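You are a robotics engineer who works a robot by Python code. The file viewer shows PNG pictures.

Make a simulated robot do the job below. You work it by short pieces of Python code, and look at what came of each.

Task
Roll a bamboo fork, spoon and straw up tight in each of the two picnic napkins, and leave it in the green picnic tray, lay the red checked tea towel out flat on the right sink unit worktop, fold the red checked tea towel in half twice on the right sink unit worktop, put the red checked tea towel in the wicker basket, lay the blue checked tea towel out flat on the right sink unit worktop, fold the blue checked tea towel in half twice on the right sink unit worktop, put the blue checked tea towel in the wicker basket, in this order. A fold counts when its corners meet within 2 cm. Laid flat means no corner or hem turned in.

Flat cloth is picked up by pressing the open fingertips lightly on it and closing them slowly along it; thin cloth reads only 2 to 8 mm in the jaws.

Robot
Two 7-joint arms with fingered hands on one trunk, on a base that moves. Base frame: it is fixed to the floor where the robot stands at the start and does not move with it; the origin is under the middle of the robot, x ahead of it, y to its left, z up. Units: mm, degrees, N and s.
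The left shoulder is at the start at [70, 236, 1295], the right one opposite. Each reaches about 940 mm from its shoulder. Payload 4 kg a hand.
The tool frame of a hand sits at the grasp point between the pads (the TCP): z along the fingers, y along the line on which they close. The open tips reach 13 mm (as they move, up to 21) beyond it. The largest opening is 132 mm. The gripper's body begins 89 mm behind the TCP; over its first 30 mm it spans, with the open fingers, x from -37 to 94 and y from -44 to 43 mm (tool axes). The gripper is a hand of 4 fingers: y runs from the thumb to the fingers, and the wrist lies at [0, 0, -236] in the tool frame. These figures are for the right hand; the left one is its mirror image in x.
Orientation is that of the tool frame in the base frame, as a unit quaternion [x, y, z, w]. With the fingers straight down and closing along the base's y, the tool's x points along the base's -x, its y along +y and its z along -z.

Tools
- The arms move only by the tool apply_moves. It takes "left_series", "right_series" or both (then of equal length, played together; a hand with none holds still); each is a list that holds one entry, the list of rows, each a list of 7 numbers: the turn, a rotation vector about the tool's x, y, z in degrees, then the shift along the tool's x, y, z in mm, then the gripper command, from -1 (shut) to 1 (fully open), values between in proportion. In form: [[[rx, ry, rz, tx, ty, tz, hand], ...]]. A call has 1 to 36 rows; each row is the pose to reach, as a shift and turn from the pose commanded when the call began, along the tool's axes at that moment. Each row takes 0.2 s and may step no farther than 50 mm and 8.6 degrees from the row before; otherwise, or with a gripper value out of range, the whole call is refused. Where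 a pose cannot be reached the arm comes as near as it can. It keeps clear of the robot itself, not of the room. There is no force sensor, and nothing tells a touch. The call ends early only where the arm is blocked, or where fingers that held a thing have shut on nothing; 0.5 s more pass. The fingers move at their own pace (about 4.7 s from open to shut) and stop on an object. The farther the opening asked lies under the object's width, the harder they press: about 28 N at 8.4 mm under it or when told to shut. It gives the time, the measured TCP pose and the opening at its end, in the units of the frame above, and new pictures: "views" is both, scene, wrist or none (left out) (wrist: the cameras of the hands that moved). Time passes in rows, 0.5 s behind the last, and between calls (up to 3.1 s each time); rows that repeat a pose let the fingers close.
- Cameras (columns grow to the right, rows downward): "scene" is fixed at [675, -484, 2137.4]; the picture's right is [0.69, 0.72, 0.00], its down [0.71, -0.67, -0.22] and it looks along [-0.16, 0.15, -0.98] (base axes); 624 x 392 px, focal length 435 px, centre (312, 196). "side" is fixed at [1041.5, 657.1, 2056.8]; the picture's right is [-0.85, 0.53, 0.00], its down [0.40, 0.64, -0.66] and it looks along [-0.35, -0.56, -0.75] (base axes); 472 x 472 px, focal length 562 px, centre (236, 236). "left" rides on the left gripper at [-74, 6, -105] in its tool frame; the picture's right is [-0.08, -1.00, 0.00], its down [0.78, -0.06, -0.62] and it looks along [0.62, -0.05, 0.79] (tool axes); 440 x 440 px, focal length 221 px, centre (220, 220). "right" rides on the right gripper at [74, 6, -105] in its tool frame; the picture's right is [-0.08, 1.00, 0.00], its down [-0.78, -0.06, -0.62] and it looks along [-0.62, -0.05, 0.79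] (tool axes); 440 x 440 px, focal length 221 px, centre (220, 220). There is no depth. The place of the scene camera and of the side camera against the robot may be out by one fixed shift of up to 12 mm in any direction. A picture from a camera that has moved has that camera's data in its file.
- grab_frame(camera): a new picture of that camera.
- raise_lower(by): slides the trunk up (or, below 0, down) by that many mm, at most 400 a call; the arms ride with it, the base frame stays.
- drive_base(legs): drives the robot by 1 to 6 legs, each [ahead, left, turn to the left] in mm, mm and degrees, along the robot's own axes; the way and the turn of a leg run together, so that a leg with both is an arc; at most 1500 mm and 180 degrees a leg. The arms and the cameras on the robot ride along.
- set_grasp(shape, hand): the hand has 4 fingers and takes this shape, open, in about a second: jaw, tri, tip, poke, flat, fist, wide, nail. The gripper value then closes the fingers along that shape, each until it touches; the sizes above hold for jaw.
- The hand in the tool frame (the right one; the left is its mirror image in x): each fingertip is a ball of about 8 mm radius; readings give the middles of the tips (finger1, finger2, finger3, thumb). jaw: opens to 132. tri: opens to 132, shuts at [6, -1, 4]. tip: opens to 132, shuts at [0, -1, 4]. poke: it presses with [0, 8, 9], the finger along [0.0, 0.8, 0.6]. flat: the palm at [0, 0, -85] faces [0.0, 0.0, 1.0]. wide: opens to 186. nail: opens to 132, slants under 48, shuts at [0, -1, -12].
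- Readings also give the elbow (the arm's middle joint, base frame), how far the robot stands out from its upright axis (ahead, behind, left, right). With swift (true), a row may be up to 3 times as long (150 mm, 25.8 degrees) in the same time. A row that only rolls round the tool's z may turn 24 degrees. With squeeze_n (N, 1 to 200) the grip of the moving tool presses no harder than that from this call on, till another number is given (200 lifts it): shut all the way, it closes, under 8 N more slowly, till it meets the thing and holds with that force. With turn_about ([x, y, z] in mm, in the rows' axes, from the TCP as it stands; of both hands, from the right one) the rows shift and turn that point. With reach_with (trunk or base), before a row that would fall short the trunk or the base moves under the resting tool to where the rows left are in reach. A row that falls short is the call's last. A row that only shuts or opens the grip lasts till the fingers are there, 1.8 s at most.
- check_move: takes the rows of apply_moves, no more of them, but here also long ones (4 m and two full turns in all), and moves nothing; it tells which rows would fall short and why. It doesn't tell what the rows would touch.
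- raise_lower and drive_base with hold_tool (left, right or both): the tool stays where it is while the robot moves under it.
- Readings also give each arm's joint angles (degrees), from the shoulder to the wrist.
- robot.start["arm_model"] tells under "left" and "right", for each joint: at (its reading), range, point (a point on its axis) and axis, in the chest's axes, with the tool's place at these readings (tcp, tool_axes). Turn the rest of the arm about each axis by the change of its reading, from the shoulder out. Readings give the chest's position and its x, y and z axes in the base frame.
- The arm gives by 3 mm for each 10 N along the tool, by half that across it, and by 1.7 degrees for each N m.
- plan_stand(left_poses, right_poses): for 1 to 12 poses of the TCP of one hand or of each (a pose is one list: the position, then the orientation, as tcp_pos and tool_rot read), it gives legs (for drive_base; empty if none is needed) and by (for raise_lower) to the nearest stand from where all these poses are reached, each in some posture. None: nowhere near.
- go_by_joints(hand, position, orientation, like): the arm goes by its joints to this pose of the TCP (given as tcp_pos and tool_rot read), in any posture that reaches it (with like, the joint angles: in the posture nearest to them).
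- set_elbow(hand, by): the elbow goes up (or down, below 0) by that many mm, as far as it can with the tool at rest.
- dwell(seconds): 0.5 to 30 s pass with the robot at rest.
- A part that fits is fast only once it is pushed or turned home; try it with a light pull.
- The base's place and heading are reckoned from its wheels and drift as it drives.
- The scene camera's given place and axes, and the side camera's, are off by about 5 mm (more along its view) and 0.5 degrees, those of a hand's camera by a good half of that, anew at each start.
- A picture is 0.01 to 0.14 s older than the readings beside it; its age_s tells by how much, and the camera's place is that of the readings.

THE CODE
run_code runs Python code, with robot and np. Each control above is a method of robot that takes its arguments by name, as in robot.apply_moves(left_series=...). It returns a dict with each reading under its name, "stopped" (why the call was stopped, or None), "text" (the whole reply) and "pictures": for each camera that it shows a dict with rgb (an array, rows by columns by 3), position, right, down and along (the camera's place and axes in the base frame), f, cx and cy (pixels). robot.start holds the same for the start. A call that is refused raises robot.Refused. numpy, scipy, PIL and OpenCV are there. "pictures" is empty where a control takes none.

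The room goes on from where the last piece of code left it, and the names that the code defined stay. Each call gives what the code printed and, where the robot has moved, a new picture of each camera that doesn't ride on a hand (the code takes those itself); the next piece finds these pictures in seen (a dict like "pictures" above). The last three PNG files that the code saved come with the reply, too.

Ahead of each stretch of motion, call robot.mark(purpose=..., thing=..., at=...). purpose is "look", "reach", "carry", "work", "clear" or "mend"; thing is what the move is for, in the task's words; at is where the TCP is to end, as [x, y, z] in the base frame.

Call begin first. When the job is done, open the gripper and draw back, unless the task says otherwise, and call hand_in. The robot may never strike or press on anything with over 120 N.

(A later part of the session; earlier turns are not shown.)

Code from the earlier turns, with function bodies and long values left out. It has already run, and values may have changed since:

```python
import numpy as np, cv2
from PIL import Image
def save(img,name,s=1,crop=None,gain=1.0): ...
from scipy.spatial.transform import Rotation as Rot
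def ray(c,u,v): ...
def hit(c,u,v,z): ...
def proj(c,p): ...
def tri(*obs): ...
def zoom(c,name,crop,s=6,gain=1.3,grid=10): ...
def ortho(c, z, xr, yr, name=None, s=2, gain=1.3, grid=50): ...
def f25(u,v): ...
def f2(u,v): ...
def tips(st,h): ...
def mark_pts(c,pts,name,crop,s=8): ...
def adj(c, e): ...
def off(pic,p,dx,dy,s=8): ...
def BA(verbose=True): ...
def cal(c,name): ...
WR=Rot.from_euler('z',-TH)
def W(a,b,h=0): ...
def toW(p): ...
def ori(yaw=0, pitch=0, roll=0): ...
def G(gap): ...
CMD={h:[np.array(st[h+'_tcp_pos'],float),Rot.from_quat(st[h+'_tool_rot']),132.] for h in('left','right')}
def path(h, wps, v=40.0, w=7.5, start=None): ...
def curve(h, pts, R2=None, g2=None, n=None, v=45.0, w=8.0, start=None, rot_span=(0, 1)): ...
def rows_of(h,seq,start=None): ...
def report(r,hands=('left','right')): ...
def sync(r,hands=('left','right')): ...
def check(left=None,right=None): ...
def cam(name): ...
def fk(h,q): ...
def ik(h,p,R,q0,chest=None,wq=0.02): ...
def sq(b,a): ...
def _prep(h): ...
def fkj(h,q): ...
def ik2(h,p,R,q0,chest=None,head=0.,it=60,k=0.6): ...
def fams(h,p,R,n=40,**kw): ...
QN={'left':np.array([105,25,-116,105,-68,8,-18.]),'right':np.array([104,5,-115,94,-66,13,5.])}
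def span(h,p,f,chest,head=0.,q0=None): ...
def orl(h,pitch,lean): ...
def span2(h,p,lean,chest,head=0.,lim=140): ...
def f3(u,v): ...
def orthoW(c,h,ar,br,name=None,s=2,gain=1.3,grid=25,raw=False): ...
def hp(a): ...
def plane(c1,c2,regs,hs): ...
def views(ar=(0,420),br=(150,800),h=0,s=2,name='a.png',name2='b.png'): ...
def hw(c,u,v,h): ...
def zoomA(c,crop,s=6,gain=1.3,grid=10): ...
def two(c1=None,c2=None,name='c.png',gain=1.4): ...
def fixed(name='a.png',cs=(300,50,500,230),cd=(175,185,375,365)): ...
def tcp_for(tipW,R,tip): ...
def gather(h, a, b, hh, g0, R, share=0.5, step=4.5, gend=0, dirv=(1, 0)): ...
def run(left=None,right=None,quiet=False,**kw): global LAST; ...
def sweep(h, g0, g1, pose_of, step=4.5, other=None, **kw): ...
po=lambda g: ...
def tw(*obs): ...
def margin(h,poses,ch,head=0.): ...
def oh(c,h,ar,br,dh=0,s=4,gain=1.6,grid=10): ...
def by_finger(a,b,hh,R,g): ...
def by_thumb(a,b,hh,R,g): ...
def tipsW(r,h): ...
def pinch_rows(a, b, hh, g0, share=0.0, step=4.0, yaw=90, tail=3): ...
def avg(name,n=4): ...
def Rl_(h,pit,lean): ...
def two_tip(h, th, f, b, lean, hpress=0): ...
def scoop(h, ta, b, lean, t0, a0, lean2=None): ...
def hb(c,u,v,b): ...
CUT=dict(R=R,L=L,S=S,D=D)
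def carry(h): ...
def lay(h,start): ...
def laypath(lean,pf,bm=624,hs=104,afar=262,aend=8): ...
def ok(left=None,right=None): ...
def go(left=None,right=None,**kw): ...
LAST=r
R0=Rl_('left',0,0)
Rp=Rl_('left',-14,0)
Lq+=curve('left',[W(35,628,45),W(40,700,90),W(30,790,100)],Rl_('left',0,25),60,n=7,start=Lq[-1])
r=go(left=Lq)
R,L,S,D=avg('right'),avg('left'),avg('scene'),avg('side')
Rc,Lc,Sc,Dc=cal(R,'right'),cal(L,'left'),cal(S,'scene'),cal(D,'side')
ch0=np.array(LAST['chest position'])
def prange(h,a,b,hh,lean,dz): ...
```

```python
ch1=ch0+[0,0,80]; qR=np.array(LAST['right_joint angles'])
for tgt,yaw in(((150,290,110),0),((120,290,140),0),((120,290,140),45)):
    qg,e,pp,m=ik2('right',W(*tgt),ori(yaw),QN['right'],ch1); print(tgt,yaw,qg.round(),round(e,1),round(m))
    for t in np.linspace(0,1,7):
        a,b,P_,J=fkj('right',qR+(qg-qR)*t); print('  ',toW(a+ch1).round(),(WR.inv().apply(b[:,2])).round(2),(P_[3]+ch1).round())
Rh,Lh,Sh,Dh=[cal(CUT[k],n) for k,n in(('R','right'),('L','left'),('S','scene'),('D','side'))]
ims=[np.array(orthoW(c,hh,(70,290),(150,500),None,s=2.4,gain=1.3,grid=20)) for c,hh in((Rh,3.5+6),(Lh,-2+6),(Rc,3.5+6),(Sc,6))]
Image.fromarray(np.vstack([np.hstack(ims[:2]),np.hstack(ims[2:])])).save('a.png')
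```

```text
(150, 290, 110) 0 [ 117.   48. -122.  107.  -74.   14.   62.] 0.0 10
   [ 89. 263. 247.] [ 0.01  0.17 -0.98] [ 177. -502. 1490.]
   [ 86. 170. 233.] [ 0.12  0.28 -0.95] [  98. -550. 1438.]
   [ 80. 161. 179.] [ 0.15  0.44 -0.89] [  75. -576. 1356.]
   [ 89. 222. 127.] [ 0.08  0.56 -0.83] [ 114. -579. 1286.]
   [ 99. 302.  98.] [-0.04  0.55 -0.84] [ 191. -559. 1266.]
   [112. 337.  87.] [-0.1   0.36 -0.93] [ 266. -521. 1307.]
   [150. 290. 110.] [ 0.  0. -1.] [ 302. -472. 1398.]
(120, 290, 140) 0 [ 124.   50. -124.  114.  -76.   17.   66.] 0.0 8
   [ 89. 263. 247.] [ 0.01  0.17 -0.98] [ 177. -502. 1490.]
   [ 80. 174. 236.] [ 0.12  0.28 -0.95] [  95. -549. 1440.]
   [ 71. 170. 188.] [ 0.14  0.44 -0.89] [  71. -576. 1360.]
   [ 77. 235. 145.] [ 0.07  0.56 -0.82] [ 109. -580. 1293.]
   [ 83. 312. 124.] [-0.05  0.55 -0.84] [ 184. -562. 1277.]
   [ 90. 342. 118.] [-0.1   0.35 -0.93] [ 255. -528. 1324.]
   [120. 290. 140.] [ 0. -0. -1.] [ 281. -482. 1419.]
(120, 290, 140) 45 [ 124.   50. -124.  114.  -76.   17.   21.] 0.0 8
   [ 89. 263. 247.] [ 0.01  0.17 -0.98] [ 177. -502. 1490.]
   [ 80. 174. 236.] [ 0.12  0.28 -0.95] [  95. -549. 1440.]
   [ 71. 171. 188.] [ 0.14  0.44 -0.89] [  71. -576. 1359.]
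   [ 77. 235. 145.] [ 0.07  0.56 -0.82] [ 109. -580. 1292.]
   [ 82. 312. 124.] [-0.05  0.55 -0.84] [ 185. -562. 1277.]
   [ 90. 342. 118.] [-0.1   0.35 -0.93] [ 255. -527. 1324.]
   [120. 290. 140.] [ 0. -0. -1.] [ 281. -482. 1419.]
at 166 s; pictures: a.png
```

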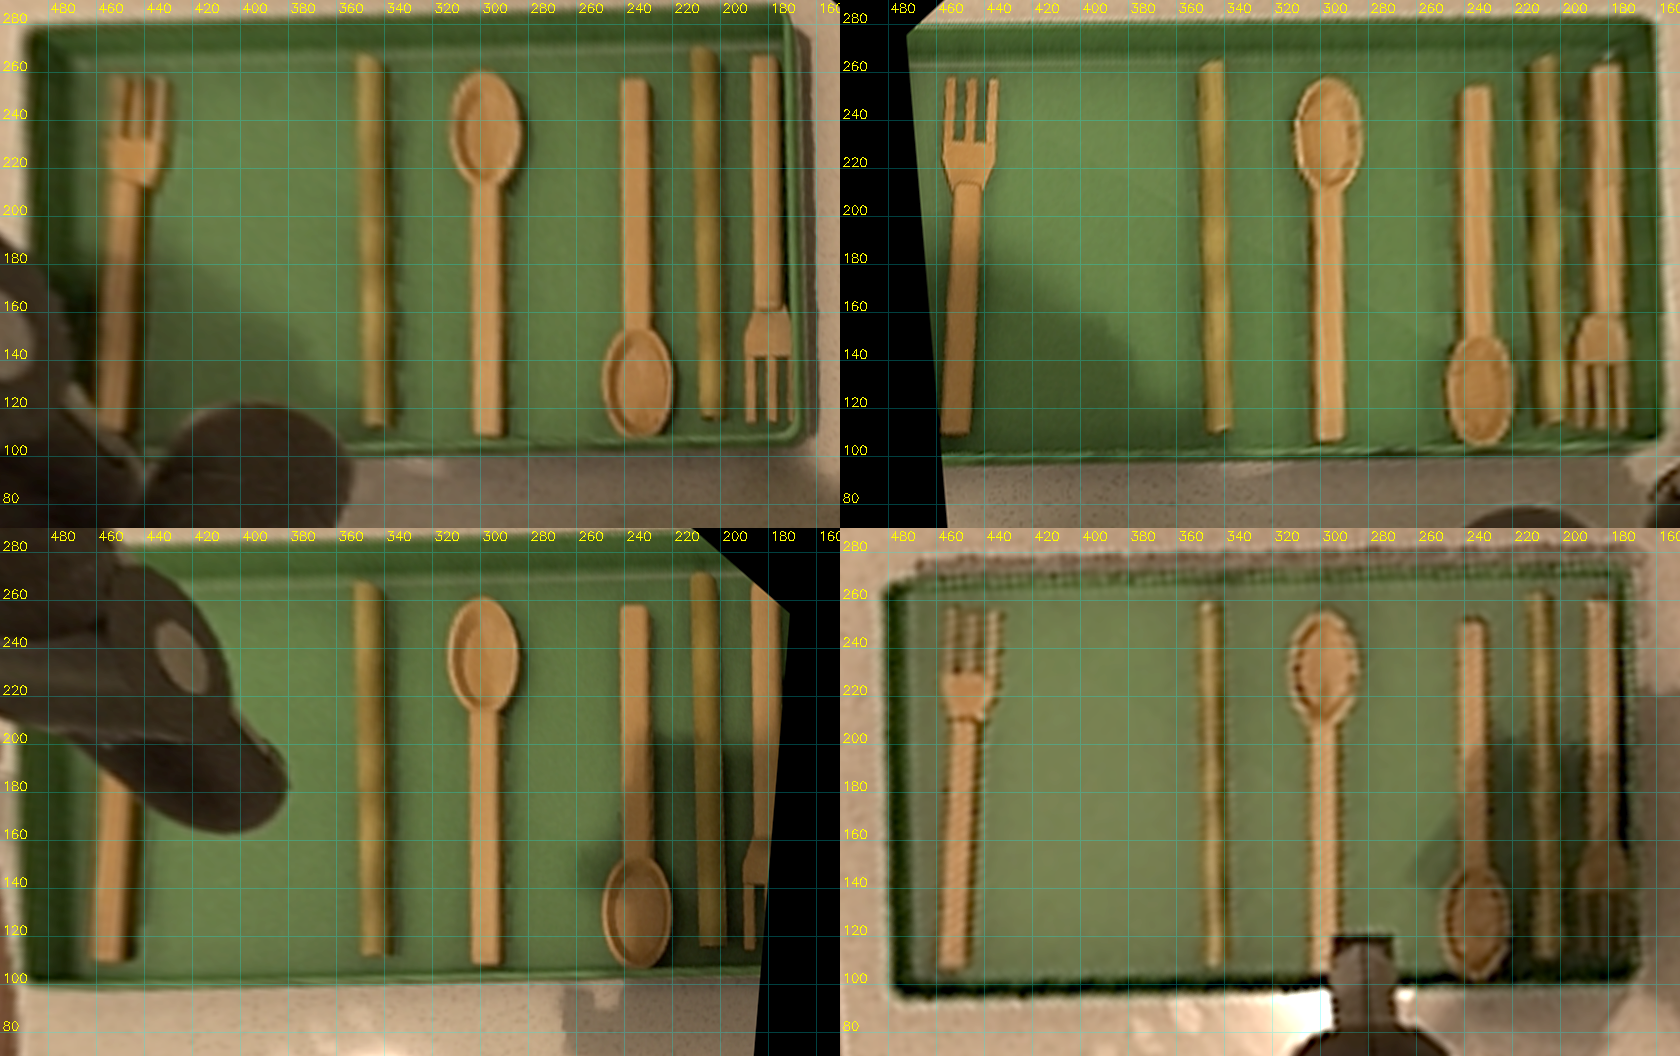

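```python
robot.mark(purpose='reach',thing='bamboo spoon',at=list(W(188,297,10)))
r=robot.raise_lower(by=80); LAST=r; sync(r)
qg,e,pp,m=ik2('right',W(165,297,110),ori(0),QN['right'],np.array(r['chest position']))
r=robot.go_by_joints(hand='right',position=list(W(165,297,110)),orientation=list(ori(0).as_quat()),like=list(qg)); LAST=r; sync(r); report(r,['right'])
r=robot.set_grasp(shape='nail',hand='right'); LAST=r; sync(r); report(r,['right'])
print(CMD['right'][2])
R,L=two()
S,D=fixed(cs=(230,100,430,300),cd=(130,90,330,290))
```

```text
right W [164.6 297.2 109.8] err [0. 0. 0.] rot err [0. 0. 0.] gap 39.8 jaw
   tips [[22.6, 28.1, 4.7], [-0.1, 28.1, 4.8], [-23.5, 27.9, 4.8], [-0.6, -29.3, 3.4]] tip h [105.2 105.  104.9 106.4]
   q [114.8, 46.3, -118.3, 104.0, -76.4, 14.1, 61.1] elbow [312.0, -467.9, 1390.0]
t 173.8 chest [4.3, 0.2, 1294.2] stopped None
right W [164.6 297.2 109.8] err [0. 0. 0.] rot err [0. 0. 0.] gap 130.2 nail
   tips [[23.0, 100.5, -10.3], [-0.5, 72.4, 4.9], [-22.8, 99.5, -10.0], [-0.3, -72.0, 4.6]] tip h [120.4 105.  119.8 105.1]
   q [114.8, 46.3, -118.2, 104.0, -76.4, 14.1, 61.0] elbow [312.0, -467.9, 1390.0]
t 174.7 chest [4.3, 0.2, 1294.2] stopped None
40
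at 175 s; pictures: scene, side, c.png, a.png
```

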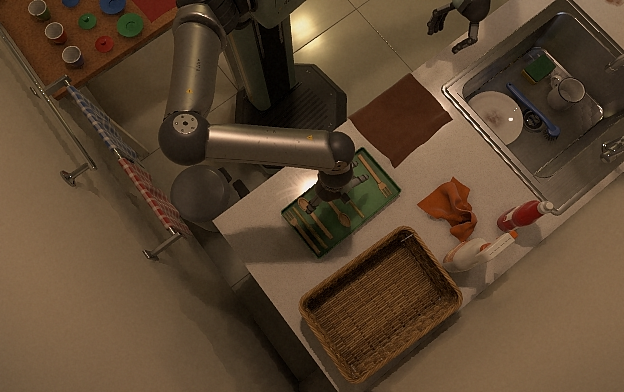

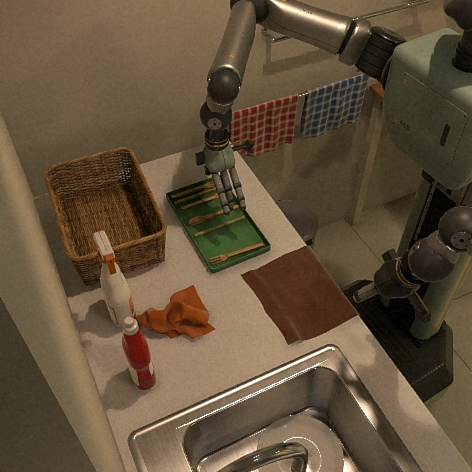

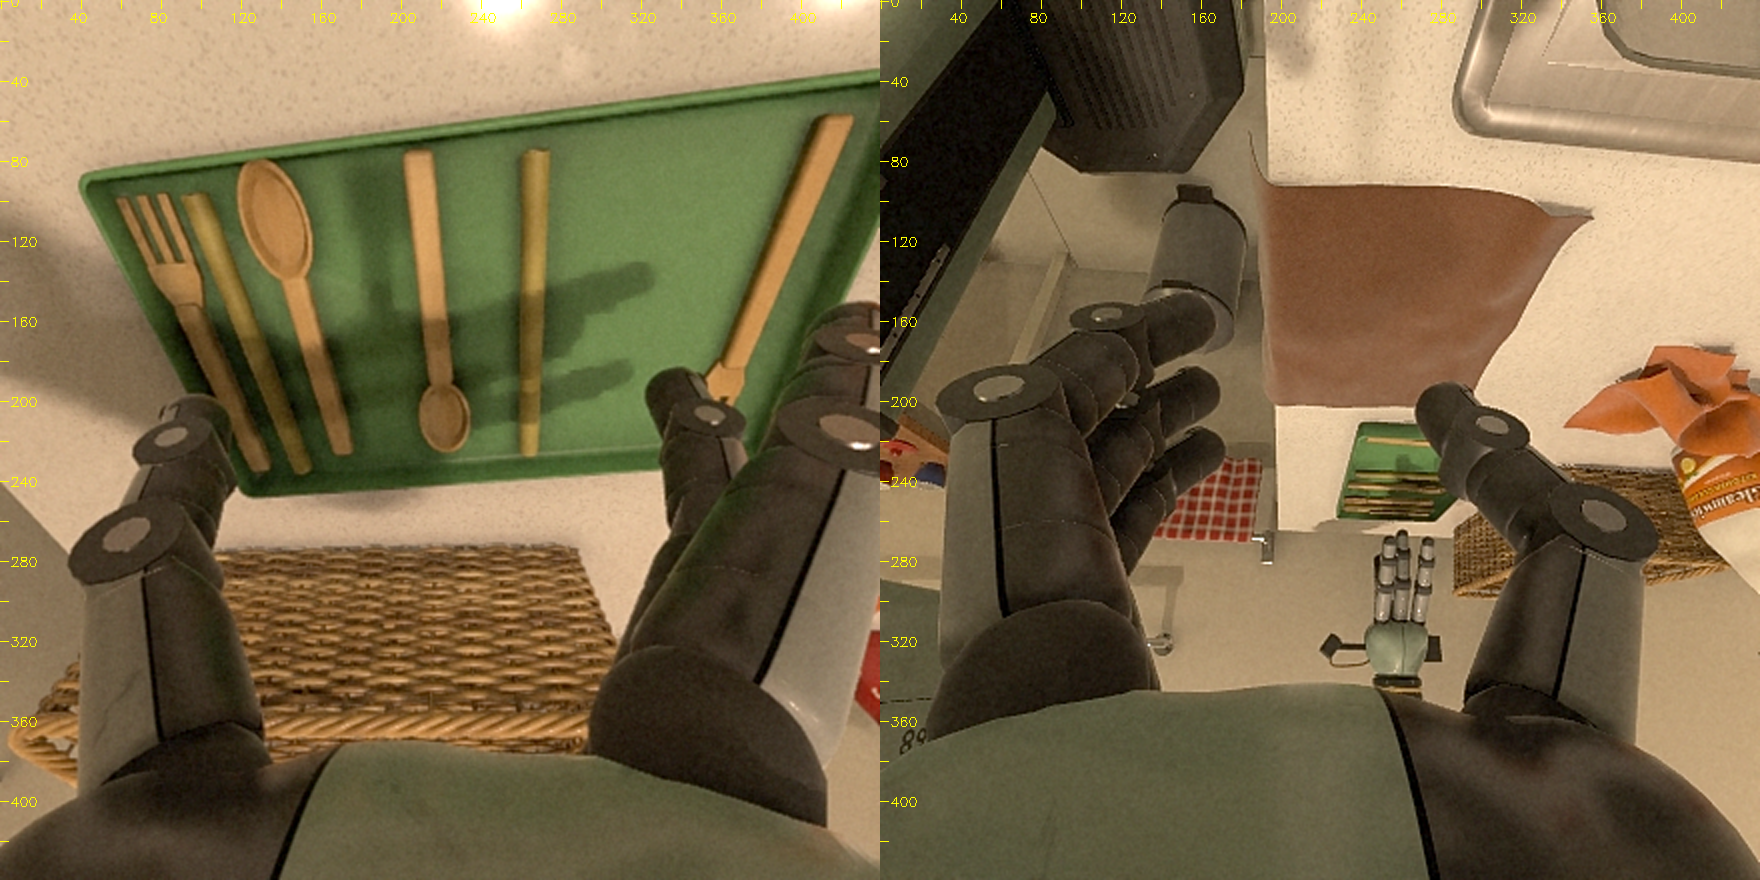

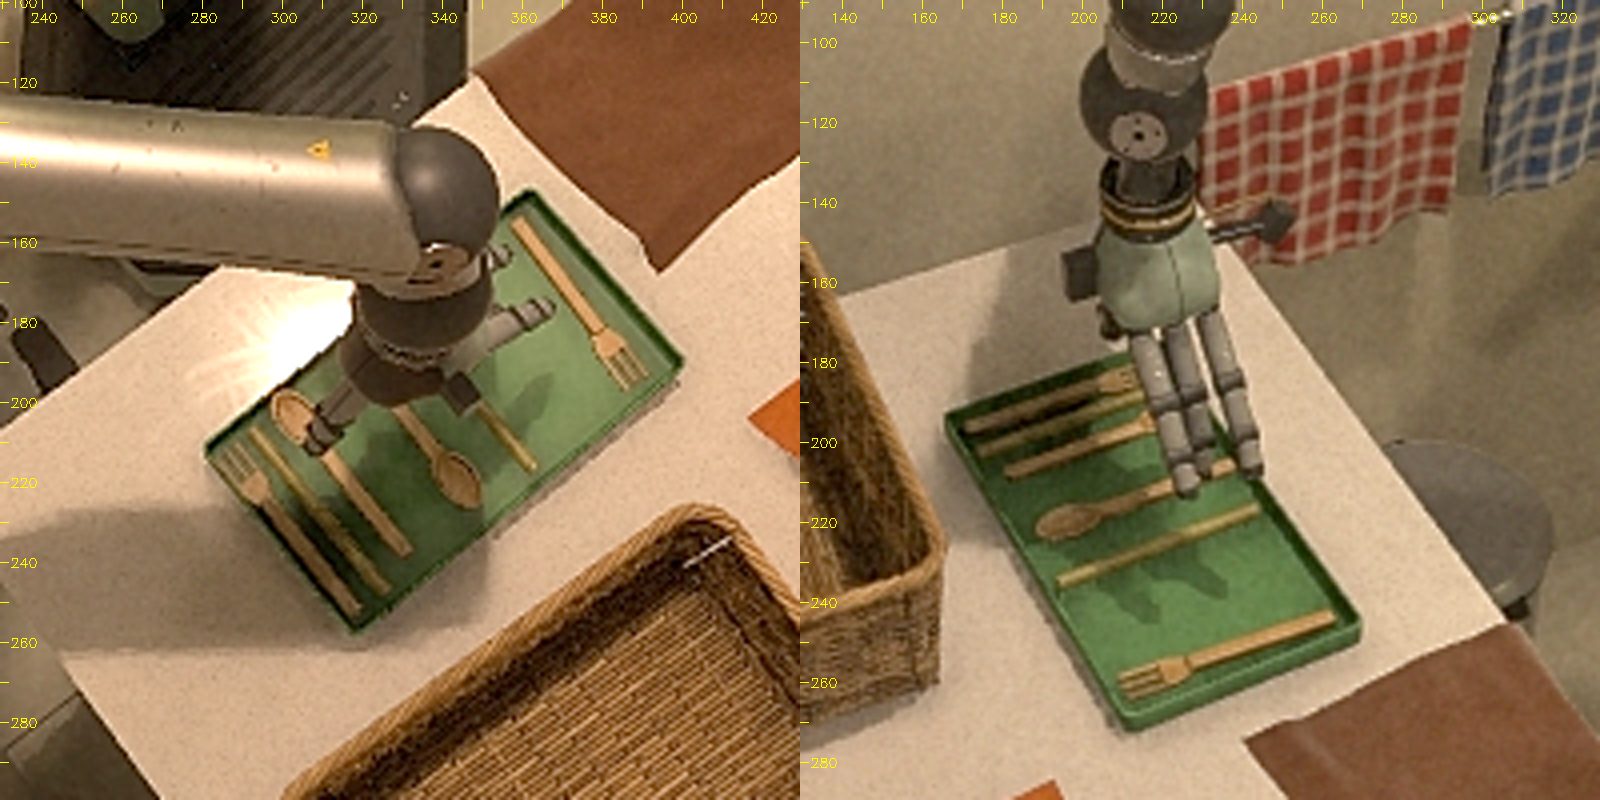

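```python
Rc=cal(R,'right'); print([hw(Rc,u,v,3.5+7) for u,v in((208,75),(216,140),(221,190),(222,226),(267,75),(264,226),(417,57),(368,182))])
CMD['right'][2]=132.
Rp=Rl_('left',-14,0)
pe=by_finger(168,625,16,Rp,50)
Lq=curve('left',[W(90,720,150),W(195,628,95),pe[0]],Rp,50,n=10,rot_span=(0,.85))
Lq+=[by_finger(168,625,hh,Rp,50) for hh in(9,4.5)]+[by_finger(a,625,4.5,Rp,50) for a in(174,182,189,193)]
Lq+=[by_finger(193,625,14,Rp,50)]
Lq+=curve('left',[W(215,640,70),W(120,760,110),W(30,810,90)],Rl_('left',0,30),60,n=9,start=Lq[-1])
Rq=curve('right',[W(185,297,80),W(188,297,42)],ori(0),24,n=24)
robot.mark(purpose='reach',thing='bamboo spoon',at=list(W(188,297,10)))
r=go(left=Lq,right=Rq)
print(tipsW(r,'right'))
R,L=two()
S,D=fixed(cs=(280,50,480,250),cd=(170,150,370,350))
```

```text
[array([106.8, 296.1,  10.5]), array([157.4, 297.5,  10.5]), array([210.5, 297.8,  10.5]), array([260.3, 294.9,  10.5]), array([110.7, 342.2,  10.5]), array([264.7, 345.5,  10.5]), array([108.8, 454.1,  10.5]), array([214.1, 451.5,  10.5])]
left W [ 29.9 809.7  89.8] err [-0.1 -0.3 -0.2] rot err [-0.1 -0.   0.1] gap 59.8 jaw
   tips [[-23.1, 38.4, 5.3], [0.4, 38.0, 5.6], [23.3, 38.0, 4.8], [-0.3, -39.5, 2.4]] tip h [73.7 85.2 97.3 87.6]
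   q [108.9, 69.8, -116.2, 116.8, -58.9, 24.3, -45.4] elbow [213.1, 552.0, 1329.1]
right W [188.8 296.7  42.1] err [ 0.8 -0.3  0.1] rot err [ 0.2 -0.   0.2] gap 24.0 nail
   tips [[23.0, 102.4, -12.1], [-0.3, 20.2, -11.4], [-22.8, 99.5, -10.0], [0.4, -22.4, -12.3]] tip h [53.8 53.4 51.7 54.5]
   q [108.8, 42.2, -124.0, 97.2, -67.5, 10.9, 58.9] elbow [336.1, -450.0, 1367.0]
t 180.5 chest [4.4, 0.5, 1295.0] stopped None
[[166.2 399.2  53.8]
 [189.2 317.   53.4]
 [212.  396.2  51.7]
 [188.3 274.4  54.5]]
at 181 s; pictures: scene, side, c.png, a.png
```

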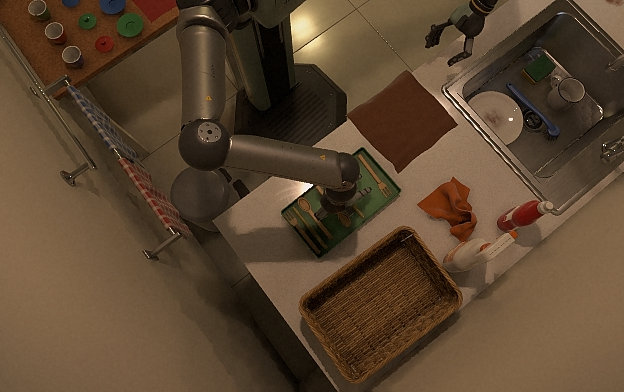

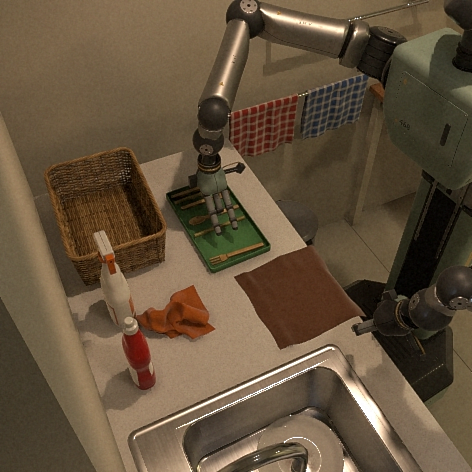

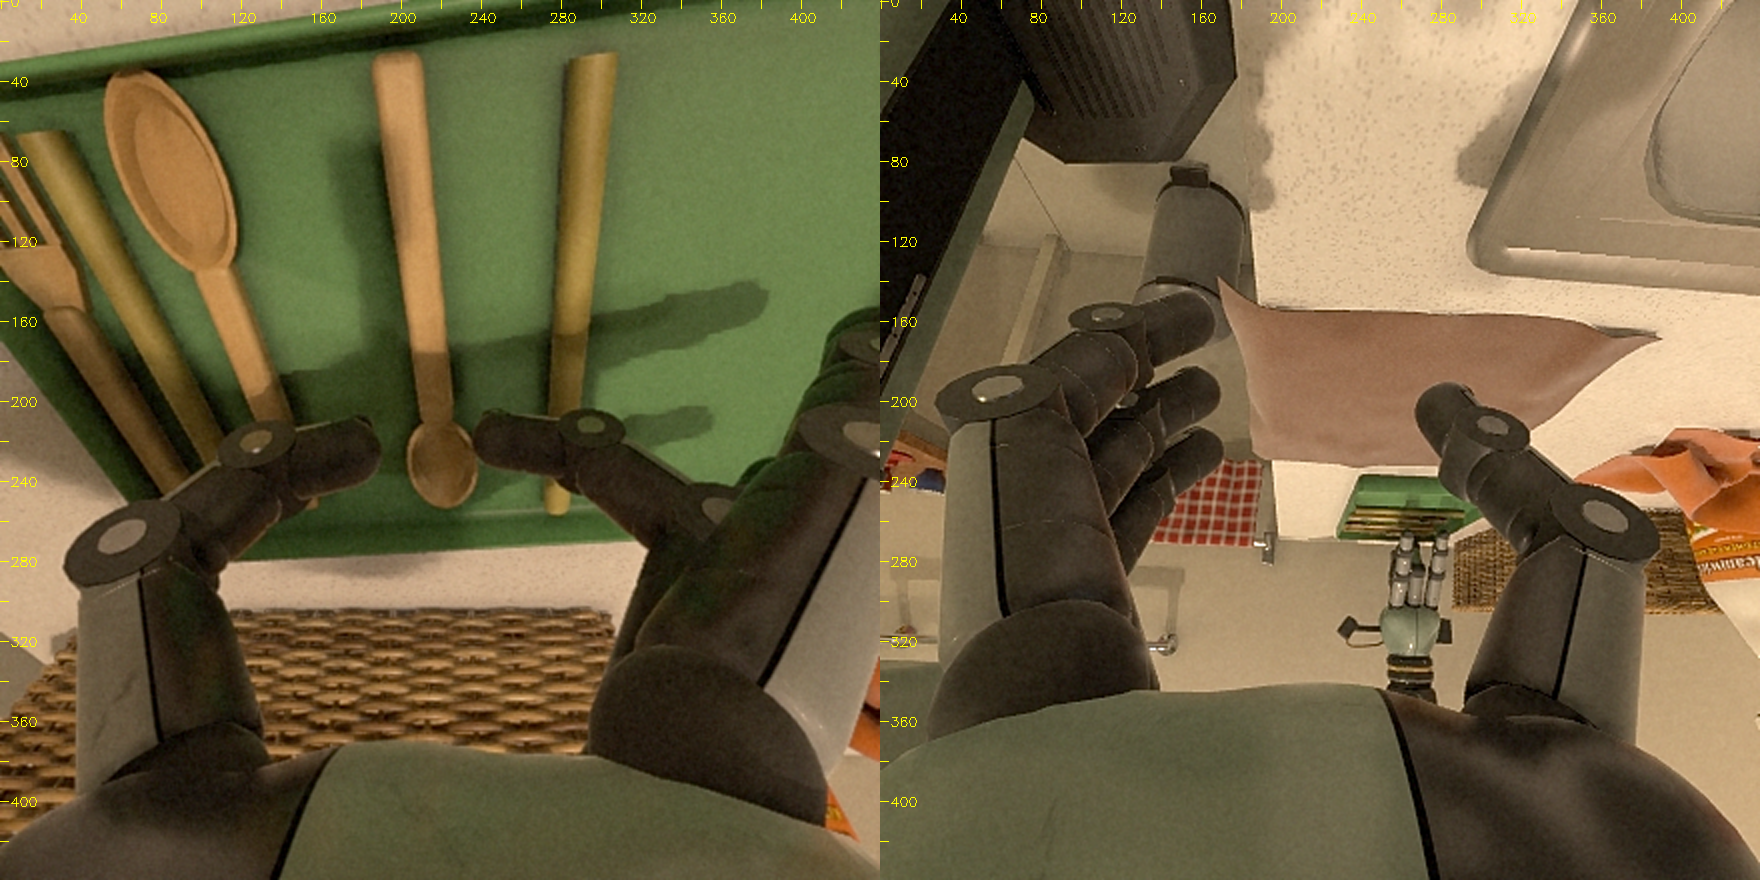

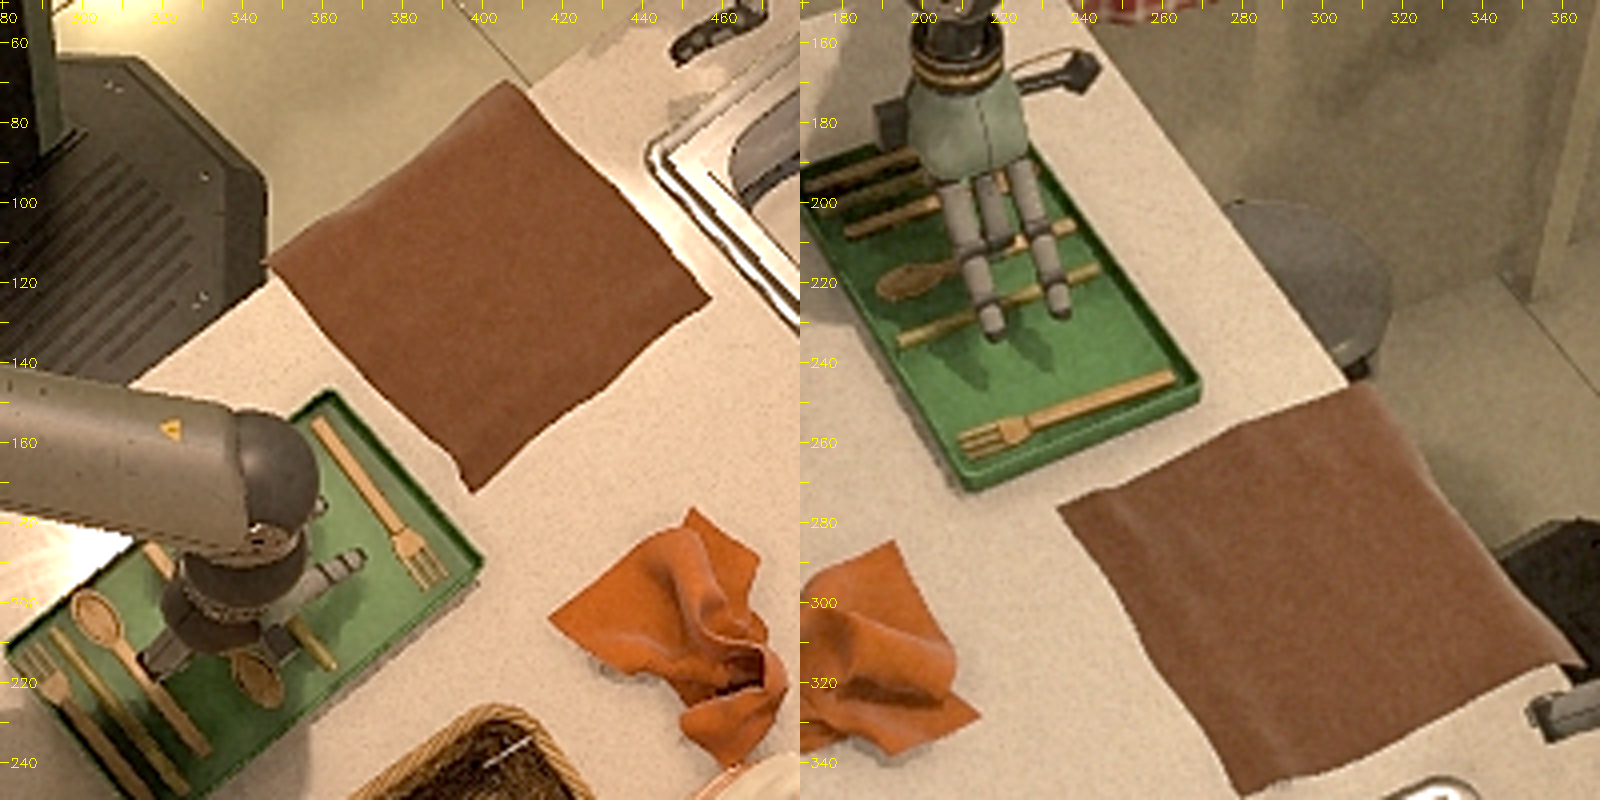

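```python
R=avg('right'); Rc=cal(R,'right')
def in_tool(c,u,v,x,h='right'):
    p=np.array(LAST[h+'_tcp_pos']); Rt=Rot.from_quat(LAST[h+'_tool_rot'])
    o=Rt.inv().apply(np.array(c['position'])-p); d=Rt.inv().apply(np.array(c['right'])*(u-c['cx'])+np.array(c['down'])*(v-c['cy'])+np.array(c['along'])*c['f'])
    return (o+d*(x-o[0])/d[0]).round(1)
print(in_tool(Rc,295,212,9),in_tool(Rc,251,219,0),in_tool(Rc,128,220,9),in_tool(Rc,174,224,0),in_tool(Rc,358,254,10),in_tool(Rc,60,268,12))
print([hw(Rc,u,v,3.5+8) for u,v in((198,28),(208,110),(216,190),(218,208),(295,28),(285,150),(278,255))])
print([hw(Rc,u,v,3.5+8) for u,v in((206,175),(224,175),(277,150),(295,150))])
Image.fromarray(zoomA(R,(90,170,350,280),6,2.2)).save('a.png')
```

```text
[  9.   39.8 -21.5] [  0.   19.8 -13.3] [  9.  -42.9 -19.1] [  0.  -22.1 -13.4] [ 10.   54.9 -50.8] [ 12.  -58.  -51.3]
[array([107.1, 296.3,  11.5]), array([142.6, 296.8,  11.5]), array([195.1, 296.3,  11.5]), array([210.9, 296.3,  11.5]), array([111. , 341.7,  11.5]), array([169.7, 342.6,  11.5]), array([266.9, 345.6,  11.5])]
[array([182.8, 290.6,  11.5]), array([183.8, 302.9,  11.5]), array([169.3, 337.6,  11.5]), array([170.3, 348.9,  11.5])]
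at 181 s; pictures: a.png
```

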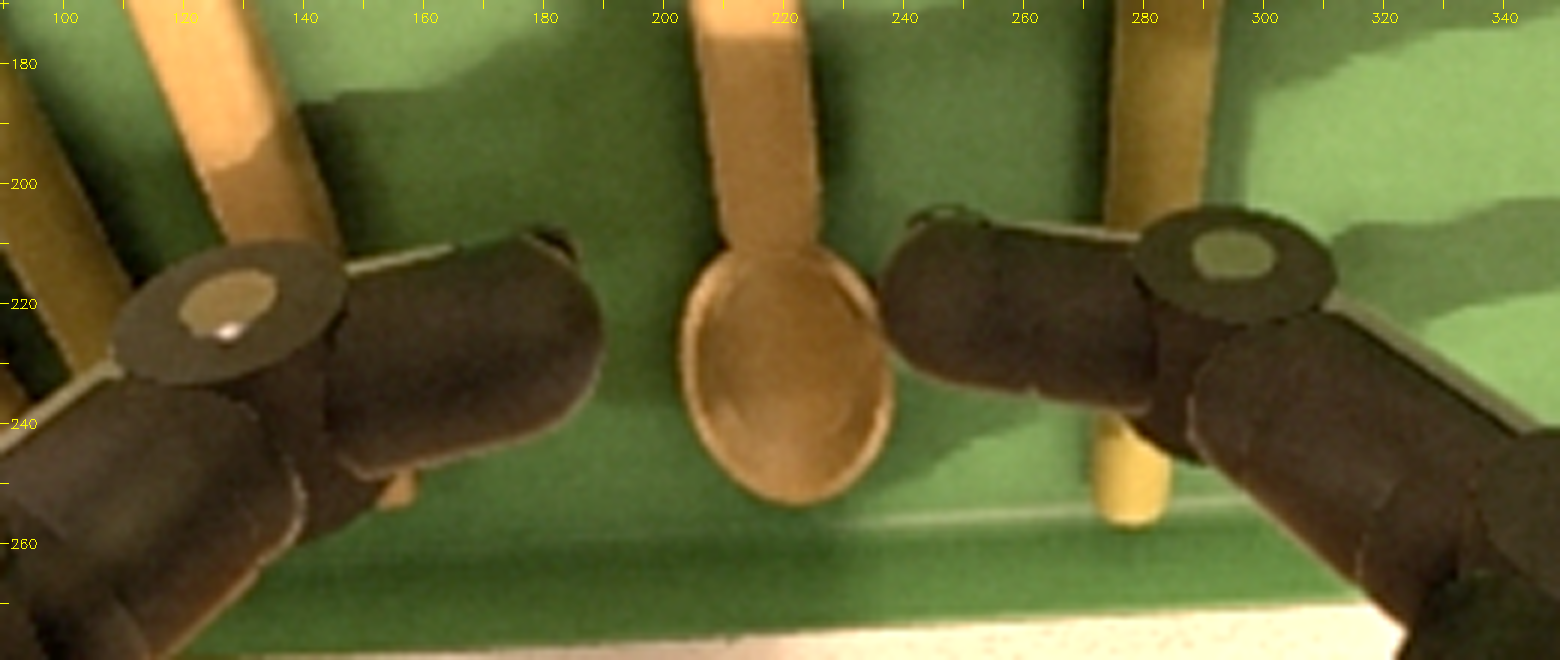

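```python
Rq=path('right',[(W(190,296.5,14),None,21,3),(W(190,296.5,6),None,21,1),(W(190,296.5,2.5),None,21,1)])
r=go(right=Rq); print(tipsW(r,'right'))
R1=cam('right')
r=run(right=path('right',[(None,None,0,1)]),squeeze_n=5); print(tipsW(r,'right'))
robot.mark(purpose='carry',thing='bamboo spoon',at=list(W(60,625,10)))
r=run(right=path('right',[(W(190,296.5,34),None,0,4)])); print(tipsW(r,'right'))
R2=cam('right'); two(R1,R2)
S,D=fixed(cs=(280,50,480,250),cd=(170,150,370,350))
```

```text
right W [190.7 296.5   3. ] err [ 0.7 -0.   0.5] rot err [ 0.1 -0.   0.2] gap 20.9 nail
   tips [[23.2, 99.3, -9.7], [-0.3, 18.9, -10.4], [-23.5, 102.8, -12.1], [0.3, -20.0, -13.1]] tip h [12.5 13.4 14.9 16.1]
   q [104.0, 41.4, -124.5, 94.7, -64.1, 8.2, 57.9] elbow [344.0, -446.1, 1345.0]
t 182.1 chest [4.4, 0.7, 1294.9] stopped None
[[167.8 395.9  12.5]
 [191.  315.4  13.4]
 [214.5 399.2  14.9]
 [190.3 276.5  16.1]]
right W [191.2 298.    5.1] err [1.2 1.5 2.6] rot err [-0.5 -0.4  0.1] gap 8.1 nail
   tips [[22.6, 96.0, -7.0], [0.3, 11.0, -10.2], [-22.9, 94.2, -6.2], [-0.3, -14.6, -12.4]] tip h [12.7 15.4 12.3 17.4]
   q [104.2, 41.9, -124.3, 95.1, -63.8, 8.2, 57.8] elbow [342.2, -448.0, 1346.1]
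t 183.7 chest [4.0, 1.2, 1295.0] stopped None
[[168.7 393.9  12.7]
 [190.9 308.9  15.4]
 [214.2 392.1  12.3]
 [191.4 283.3  17.4]]
right W [190.6 296.3  34.6] err [ 0.6 -0.2  0.6] rot err [ 0.1 -0.3  0.1] gap 7.5 nail
   tips [[23.4, 82.4, 1.0], [0.3, 11.0, -10.2], [-23.3, 87.3, -0.2], [-0.3, -14.6, -12.4]] tip h [33.3 44.8 34.8 47. ]
   q [107.2, 42.6, -123.0, 96.7, -67.4, 9.5, 58.3] elbow [335.9, -451.1, 1359.9]
t 185.1 chest [4.2, 0.6, 1294.9] stopped None
[[167.3 378.7  33.3]
 [190.2 307.3  44.8]
 [214.  383.5  34.8]
 [190.8 281.7  47. ]]
at 185 s; pictures: scene, side, c.png, a.png
```

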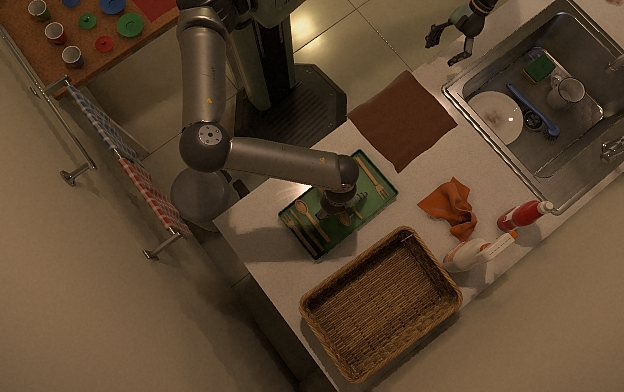

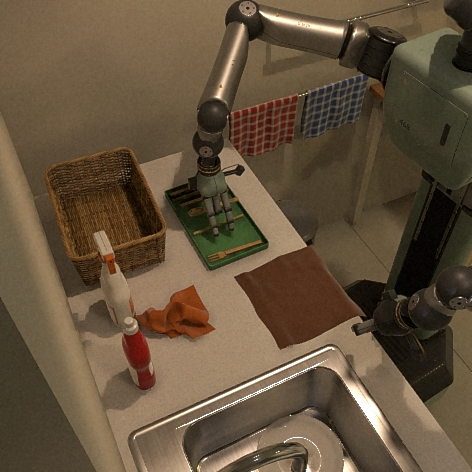

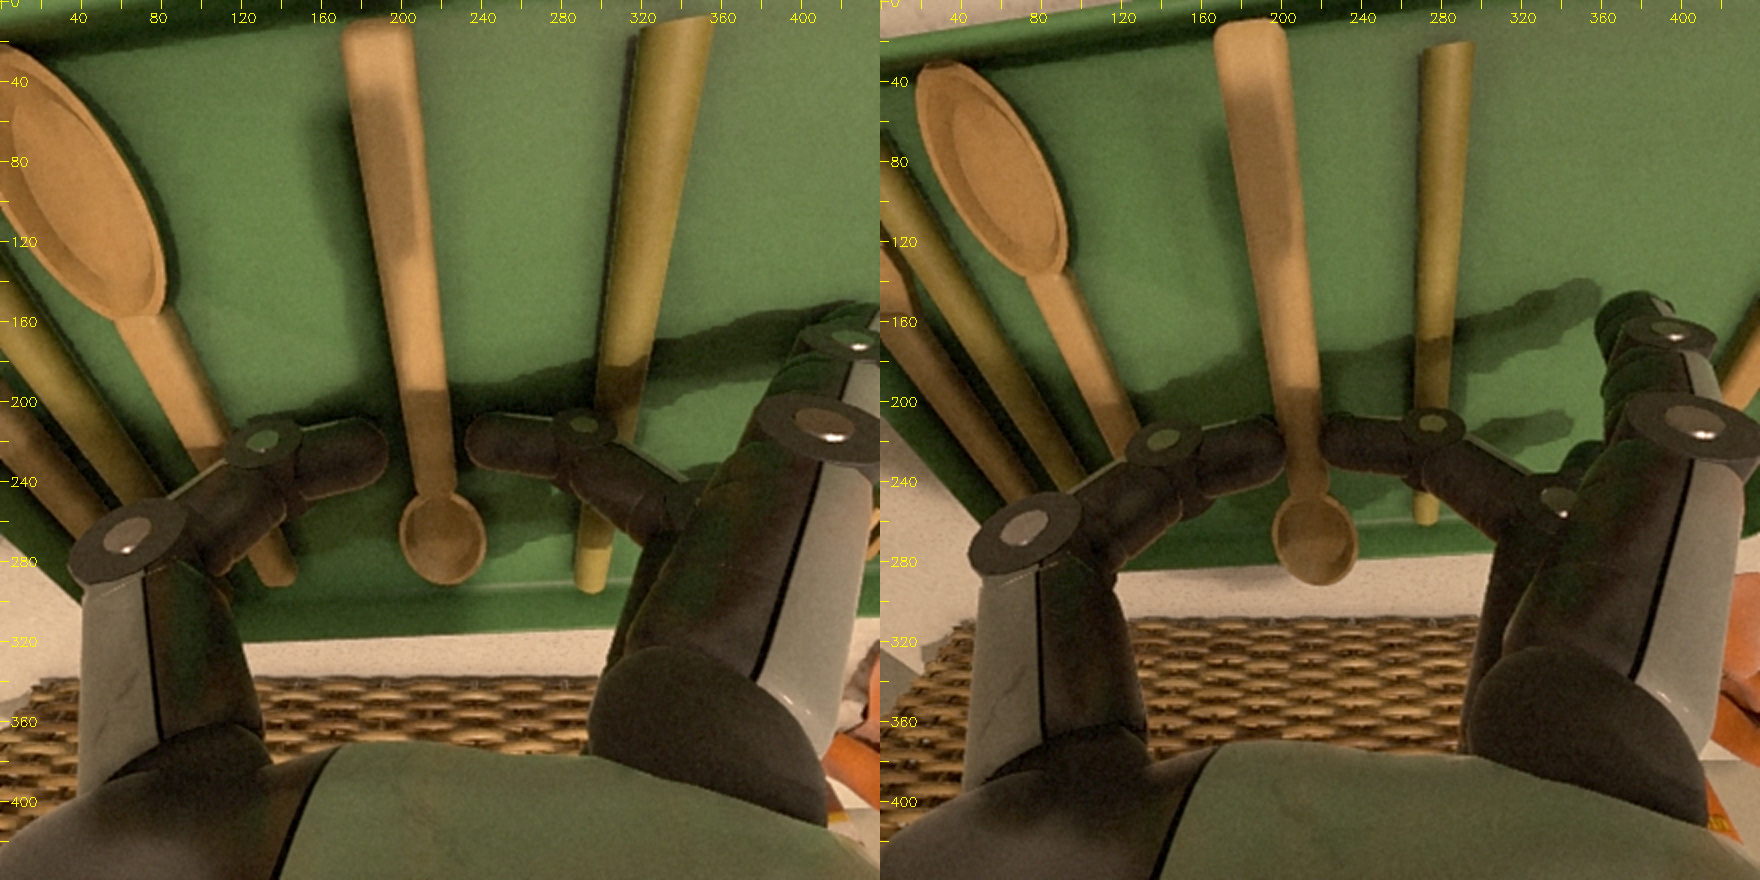

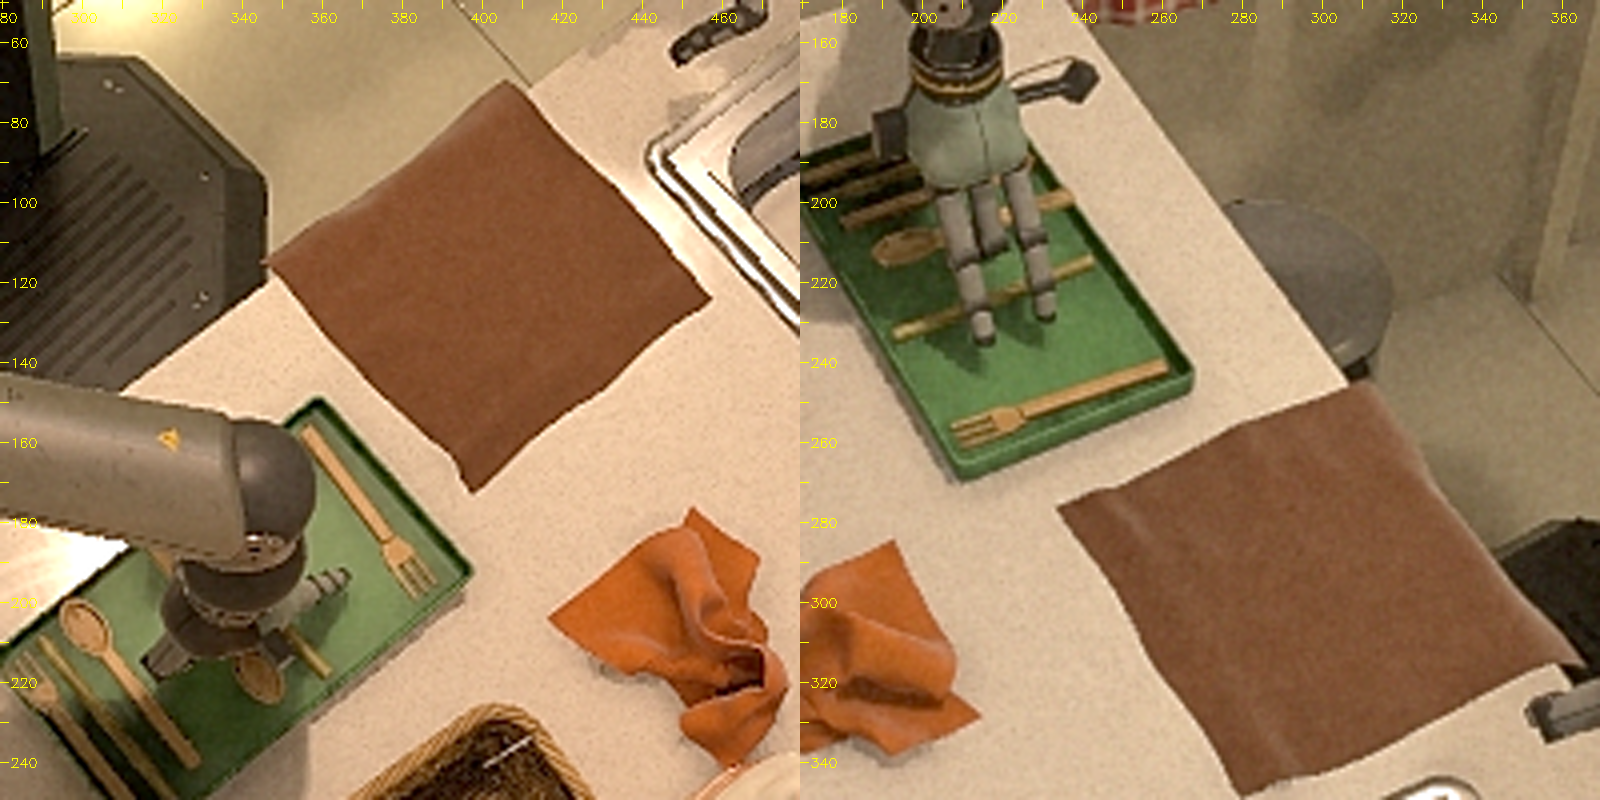

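```python
Rpl=ori(90,10,0)
Rq=curve('right',[W(185,320,90),W(75,600,95),W(61,630,22)],Rpl,0,n=15,rot_span=(0.05,.9))
r=go(right=Rq); print(tipsW(r,'right'))
R,L=two()
Rc=cal(R,'right')
```

```text
right W [ 61.6 629.3  20.9] err [ 0.6 -0.7 -1.1] rot err [ 0.5  0.1 -0.1] gap 7.5 nail
   tips [[23.4, 82.4, 1.0], [0.3, 11.0, -10.2], [-23.3, 87.3, -0.2], [-0.3, -14.6, -12.4]] tip h [33.5 32.8 35.5 30.7]
   q [103.9, -2.2, -118.5, 88.4, -60.1, 24.0, 7.0] elbow [409.0, -194.0, 1364.1]
t 189.3 chest [4.5, 2.6, 1294.9] stopped None
[[-19.9 605.9  33.5]
 [ 52.4 629.   32.8]
 [-24.5 652.6  35.5]
 [ 78.  629.7  30.7]]
at 189 s; pictures: scene, side, c.png
```

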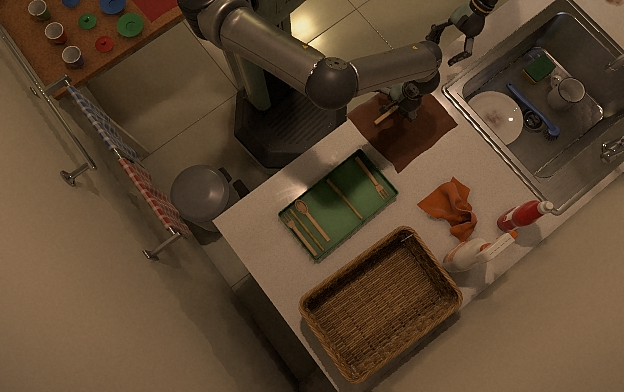

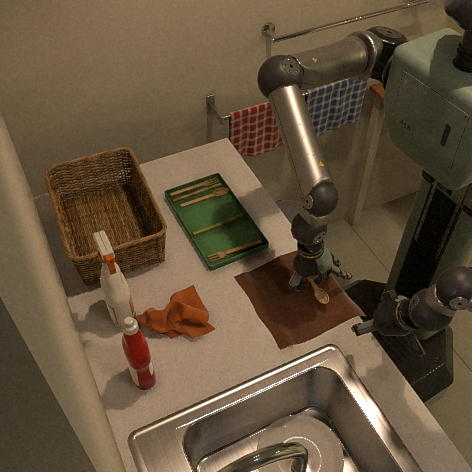

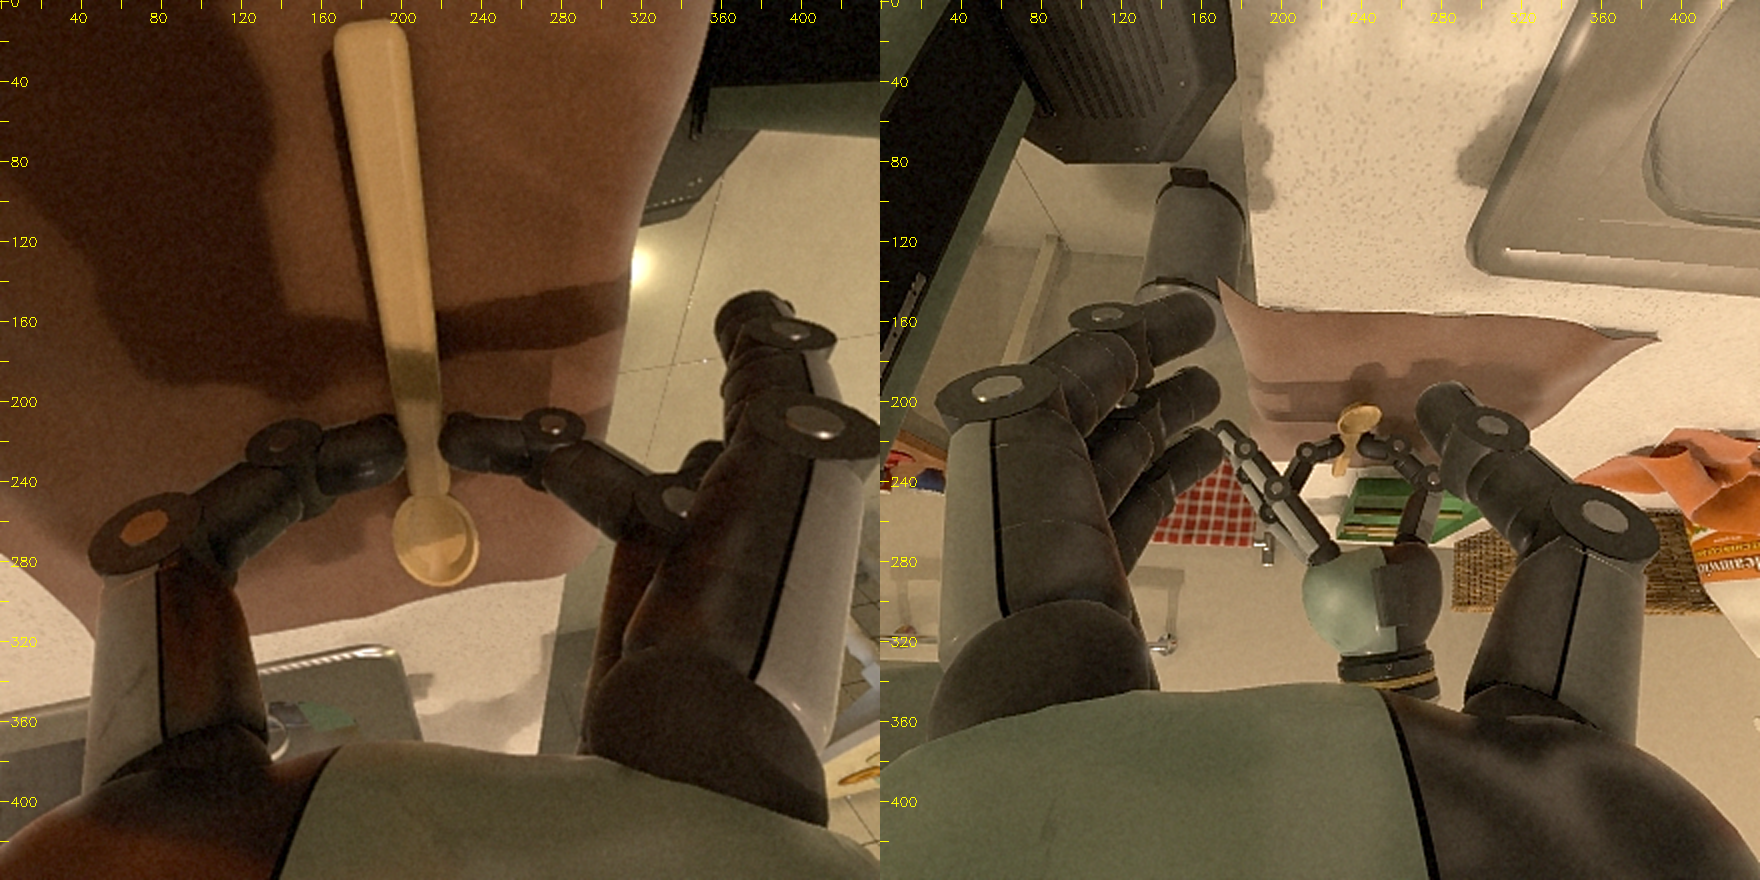

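```python
Rq=path('right',[(W(61,630,10),None,0,1),(W(61,630,5.5),None,0,1),(None,None,22,1)])
r=go(right=Rq); print(tipsW(r,'right'))
robot.mark(purpose='reach',thing='bamboo fork',at=list(W(165,450,10)))
Rpu=ori(90,15,0)
Rq=curve('right',[W(61,630,50),W(150,470,85),W(162,449,48)],Rpu,16,n=9)
r=go(right=Rq); print(tipsW(r,'right'))
R,L=two(); Rc=cal(R,'right')
Image.fromarray(np.hstack([np.array(orthoW(Rc,hh,(90,280),(400,500),None,s=5,gain=1.5,grid=10)) for hh in(5,11,23)])).save('a.png')
```

```text
right W [ 61.7 629.3   4.9] err [ 0.7 -0.7 -0.6] rot err [ 0.5  0.1 -0.1] gap 21.6 nail
   tips [[22.8, 101.9, -10.0], [0.3, 19.4, -9.5], [-22.3, 102.1, -11.5], [0.7, -21.4, -12.1]] tip h [31.6 17.5 33.1 13.3]
   q [102.2, -2.7, -119.5, 87.4, -59.3, 22.8, 6.5] elbow [411.2, -192.0, 1352.9]
t 191.4 chest [4.5, 2.5, 1294.9] stopped None
[[-37.2 606.5  31.6]
 [ 44.1 629.   17.5]
 [-37.2 651.6  33.1]
 [ 84.8 628.7  13.3]]
right W [162.6 447.7  47.5] err [ 0.6 -1.3 -0.5] rot err [ 0.3  0.  -0. ] gap 15.6 nail
   tips [[23.8, 100.7, -11.5], [-0.5, 16.0, -9.9], [-22.3, 102.1, -11.5], [-0.1, -18.4, -11.8]] tip h [84.2 61.1 84.6 54.2]
   q [108.5, 16.1, -128.5, 83.1, -64.1, 35.3, -20.0] elbow [399.0, -308.1, 1384.1]
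t 193.7 chest [5.2, 1.0, 1294.4] stopped None
[[ 68.1 423.9  84.2]
 [149.6 448.2  61.1]
 [ 66.7 470.   84.6]
 [183.4 447.8  54.2]]
at 194 s; pictures: scene, side, c.png, a.png
```

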